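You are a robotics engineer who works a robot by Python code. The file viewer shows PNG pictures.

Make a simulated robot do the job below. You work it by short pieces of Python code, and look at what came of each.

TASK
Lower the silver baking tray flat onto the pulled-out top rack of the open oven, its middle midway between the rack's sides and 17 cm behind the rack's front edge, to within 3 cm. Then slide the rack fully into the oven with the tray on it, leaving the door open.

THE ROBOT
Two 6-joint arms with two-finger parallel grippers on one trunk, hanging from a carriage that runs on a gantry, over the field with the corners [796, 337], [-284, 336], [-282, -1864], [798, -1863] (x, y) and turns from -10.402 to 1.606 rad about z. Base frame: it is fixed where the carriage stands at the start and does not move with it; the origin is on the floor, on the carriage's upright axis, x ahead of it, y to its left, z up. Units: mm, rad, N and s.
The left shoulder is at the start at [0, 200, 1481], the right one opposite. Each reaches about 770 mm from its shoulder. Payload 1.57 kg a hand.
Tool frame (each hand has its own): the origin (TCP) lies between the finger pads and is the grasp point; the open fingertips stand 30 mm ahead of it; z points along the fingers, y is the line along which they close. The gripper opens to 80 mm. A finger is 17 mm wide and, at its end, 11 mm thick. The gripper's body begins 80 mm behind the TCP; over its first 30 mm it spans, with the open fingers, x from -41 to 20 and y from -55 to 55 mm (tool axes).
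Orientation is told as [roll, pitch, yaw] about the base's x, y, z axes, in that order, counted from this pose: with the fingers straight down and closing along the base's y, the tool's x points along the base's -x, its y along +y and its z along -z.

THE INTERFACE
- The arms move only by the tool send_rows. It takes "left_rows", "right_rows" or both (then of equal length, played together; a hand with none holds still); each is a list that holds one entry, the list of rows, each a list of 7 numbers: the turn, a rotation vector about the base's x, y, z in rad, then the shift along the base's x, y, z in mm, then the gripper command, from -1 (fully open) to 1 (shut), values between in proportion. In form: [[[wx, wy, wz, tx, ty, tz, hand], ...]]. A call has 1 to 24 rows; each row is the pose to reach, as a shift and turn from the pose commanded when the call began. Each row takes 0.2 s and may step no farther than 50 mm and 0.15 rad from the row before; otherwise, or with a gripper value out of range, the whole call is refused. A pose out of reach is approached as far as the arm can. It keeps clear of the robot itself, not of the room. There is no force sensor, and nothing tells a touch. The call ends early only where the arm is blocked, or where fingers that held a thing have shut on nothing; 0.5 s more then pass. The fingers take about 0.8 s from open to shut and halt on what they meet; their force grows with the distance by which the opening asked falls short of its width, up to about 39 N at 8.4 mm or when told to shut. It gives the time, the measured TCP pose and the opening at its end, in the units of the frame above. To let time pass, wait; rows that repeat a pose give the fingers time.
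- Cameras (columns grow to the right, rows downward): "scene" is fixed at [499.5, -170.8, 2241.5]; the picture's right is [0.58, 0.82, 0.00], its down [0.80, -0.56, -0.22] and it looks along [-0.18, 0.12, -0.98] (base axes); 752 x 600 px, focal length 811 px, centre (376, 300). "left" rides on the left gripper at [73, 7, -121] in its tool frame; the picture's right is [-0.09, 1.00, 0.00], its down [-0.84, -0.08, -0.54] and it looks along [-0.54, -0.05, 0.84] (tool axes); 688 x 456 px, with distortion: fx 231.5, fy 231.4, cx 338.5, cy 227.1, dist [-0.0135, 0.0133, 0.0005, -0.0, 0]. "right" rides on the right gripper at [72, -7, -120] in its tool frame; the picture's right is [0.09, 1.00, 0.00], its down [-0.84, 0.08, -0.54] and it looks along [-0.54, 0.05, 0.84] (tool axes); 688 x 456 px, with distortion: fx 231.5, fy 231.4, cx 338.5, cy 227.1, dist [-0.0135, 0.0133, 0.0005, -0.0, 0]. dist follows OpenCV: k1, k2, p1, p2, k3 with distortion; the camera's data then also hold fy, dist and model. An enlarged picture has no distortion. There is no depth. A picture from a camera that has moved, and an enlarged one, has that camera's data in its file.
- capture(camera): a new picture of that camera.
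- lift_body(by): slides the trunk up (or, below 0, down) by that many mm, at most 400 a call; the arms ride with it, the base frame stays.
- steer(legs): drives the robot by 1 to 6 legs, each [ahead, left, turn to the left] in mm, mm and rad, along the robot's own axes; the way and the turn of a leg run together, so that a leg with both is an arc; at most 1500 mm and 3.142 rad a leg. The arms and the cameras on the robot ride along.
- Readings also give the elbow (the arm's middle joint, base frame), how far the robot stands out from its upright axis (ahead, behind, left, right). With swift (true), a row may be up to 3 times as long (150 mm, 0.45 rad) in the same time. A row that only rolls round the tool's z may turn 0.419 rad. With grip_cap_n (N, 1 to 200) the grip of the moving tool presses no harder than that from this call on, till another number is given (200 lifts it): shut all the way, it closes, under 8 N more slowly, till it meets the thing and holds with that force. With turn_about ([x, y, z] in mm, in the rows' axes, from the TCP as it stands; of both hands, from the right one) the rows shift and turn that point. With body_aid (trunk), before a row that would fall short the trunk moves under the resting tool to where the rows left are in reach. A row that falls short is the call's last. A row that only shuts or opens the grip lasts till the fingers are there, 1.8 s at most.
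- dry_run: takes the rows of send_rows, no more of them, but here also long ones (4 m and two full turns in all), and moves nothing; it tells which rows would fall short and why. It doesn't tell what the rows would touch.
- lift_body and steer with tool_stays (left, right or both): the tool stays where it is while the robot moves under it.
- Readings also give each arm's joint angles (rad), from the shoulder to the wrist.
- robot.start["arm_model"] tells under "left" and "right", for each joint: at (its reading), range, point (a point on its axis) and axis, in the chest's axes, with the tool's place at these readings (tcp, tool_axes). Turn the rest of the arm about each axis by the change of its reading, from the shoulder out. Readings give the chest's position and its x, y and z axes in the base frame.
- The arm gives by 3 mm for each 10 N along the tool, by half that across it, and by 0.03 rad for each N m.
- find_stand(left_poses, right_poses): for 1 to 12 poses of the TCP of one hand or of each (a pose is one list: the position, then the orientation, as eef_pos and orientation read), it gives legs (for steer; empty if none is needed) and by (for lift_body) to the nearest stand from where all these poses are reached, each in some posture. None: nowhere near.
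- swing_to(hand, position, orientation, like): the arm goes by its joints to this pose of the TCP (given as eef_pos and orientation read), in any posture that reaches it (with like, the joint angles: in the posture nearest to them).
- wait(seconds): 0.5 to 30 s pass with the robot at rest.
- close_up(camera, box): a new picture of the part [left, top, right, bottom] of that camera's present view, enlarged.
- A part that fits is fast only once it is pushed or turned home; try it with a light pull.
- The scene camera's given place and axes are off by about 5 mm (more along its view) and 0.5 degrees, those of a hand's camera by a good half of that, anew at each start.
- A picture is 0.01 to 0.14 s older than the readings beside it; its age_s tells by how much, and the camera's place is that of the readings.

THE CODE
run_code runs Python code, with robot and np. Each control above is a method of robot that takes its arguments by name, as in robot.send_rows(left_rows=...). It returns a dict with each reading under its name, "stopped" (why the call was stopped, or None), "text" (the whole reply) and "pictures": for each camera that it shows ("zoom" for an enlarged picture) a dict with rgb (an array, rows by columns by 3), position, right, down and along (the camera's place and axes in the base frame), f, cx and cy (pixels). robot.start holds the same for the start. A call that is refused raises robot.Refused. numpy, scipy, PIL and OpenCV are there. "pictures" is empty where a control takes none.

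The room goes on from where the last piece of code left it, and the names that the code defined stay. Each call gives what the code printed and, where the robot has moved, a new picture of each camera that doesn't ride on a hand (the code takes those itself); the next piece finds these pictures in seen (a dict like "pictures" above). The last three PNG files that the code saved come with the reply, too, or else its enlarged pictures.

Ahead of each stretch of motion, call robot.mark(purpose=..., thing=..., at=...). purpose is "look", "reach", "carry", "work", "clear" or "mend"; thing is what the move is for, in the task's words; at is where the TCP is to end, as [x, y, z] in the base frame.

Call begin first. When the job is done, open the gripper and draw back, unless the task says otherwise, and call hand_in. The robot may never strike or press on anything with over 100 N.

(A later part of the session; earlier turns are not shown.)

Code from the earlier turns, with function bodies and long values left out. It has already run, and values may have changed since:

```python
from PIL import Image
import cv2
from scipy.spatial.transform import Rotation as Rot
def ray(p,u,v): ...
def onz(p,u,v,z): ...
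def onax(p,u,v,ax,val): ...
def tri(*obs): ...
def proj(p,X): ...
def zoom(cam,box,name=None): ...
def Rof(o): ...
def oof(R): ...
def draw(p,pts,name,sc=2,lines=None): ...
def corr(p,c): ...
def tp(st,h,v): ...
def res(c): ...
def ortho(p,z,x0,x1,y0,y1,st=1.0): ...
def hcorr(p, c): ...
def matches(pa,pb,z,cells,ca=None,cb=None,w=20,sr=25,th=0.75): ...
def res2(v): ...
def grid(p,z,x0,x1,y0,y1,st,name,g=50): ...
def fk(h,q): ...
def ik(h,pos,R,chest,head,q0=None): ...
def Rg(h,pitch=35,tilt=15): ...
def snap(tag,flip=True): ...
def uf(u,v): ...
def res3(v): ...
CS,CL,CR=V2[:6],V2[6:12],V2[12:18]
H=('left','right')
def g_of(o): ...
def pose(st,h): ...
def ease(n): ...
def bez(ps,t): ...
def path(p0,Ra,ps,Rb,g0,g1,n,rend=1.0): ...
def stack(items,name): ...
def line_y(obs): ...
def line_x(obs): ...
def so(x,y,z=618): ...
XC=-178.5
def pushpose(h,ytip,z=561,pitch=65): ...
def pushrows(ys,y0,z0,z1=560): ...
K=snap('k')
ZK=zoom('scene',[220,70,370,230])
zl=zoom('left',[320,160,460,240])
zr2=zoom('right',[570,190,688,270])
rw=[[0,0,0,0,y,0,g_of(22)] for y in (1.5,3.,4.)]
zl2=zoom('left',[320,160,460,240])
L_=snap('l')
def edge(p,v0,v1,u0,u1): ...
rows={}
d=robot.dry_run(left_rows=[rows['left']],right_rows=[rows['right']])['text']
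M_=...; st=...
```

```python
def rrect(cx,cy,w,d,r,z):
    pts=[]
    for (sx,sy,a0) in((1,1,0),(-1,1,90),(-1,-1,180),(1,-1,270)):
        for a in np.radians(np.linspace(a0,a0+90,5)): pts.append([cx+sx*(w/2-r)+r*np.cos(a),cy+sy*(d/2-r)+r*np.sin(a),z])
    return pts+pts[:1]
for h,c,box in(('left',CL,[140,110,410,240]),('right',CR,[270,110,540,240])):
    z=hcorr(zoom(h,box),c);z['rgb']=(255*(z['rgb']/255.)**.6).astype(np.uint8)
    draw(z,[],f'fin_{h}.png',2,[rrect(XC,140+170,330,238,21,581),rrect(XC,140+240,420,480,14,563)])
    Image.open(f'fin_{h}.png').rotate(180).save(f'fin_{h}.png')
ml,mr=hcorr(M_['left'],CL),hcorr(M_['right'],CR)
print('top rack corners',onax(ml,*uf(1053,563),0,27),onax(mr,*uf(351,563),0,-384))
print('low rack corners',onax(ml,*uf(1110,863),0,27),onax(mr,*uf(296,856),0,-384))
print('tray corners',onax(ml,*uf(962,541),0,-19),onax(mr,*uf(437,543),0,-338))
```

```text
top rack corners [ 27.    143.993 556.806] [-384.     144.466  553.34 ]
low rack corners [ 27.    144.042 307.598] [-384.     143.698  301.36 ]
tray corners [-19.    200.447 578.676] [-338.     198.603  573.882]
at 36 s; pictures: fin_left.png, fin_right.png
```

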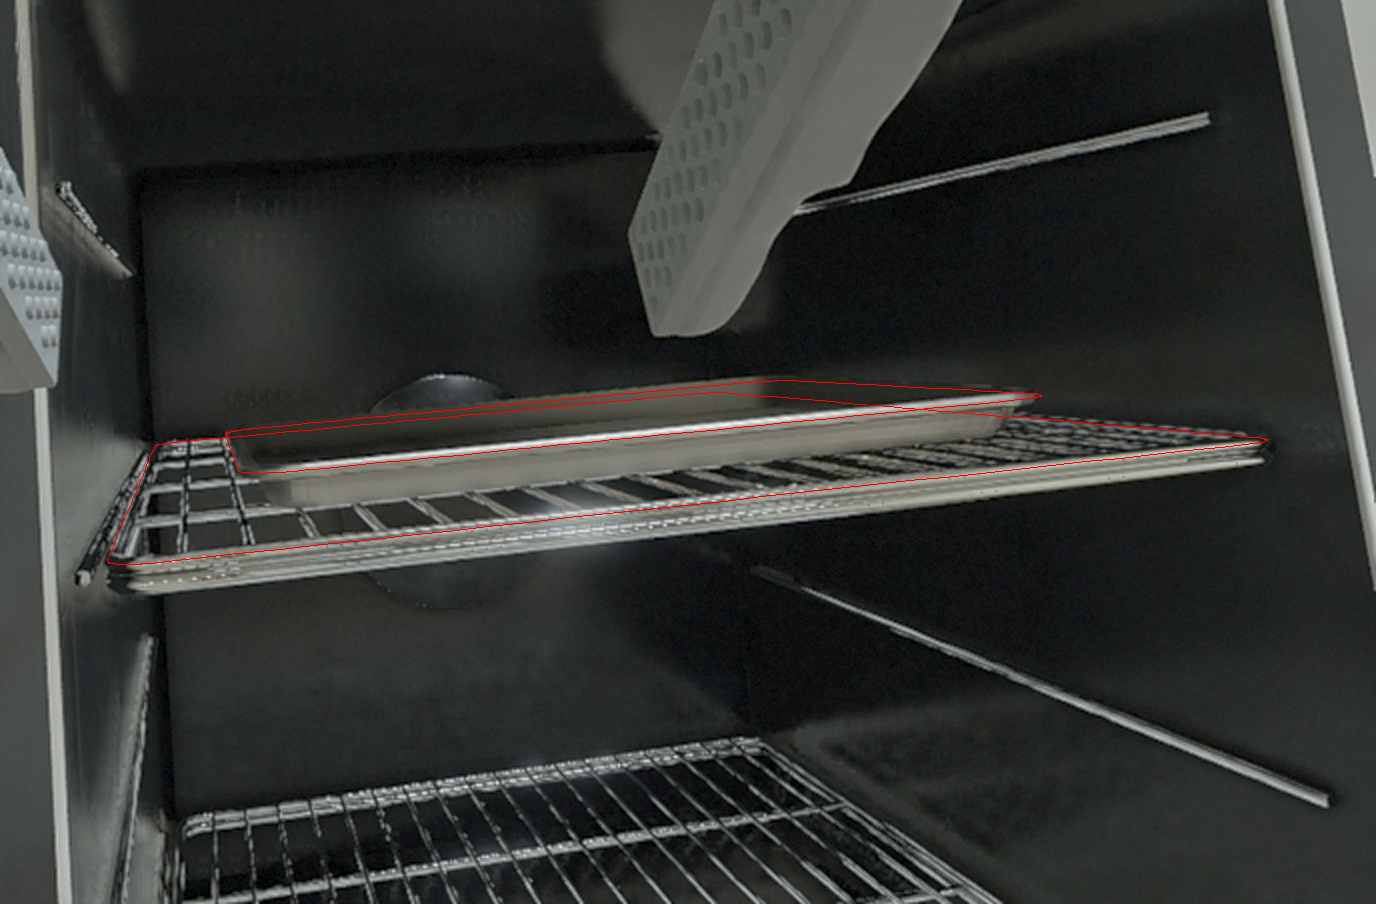

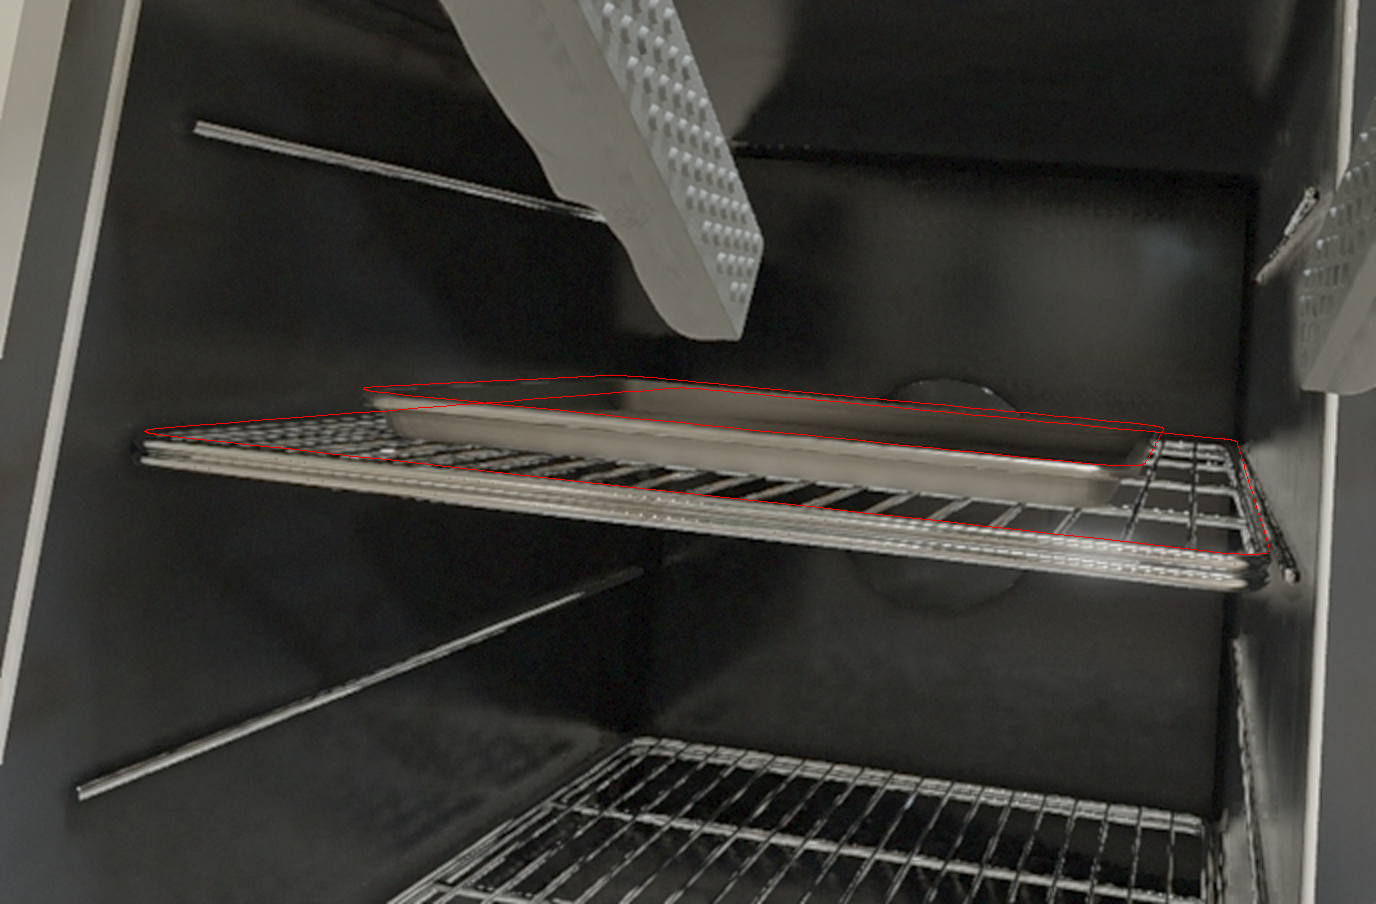

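Request:
hand_in()

```text
Handed in.
```

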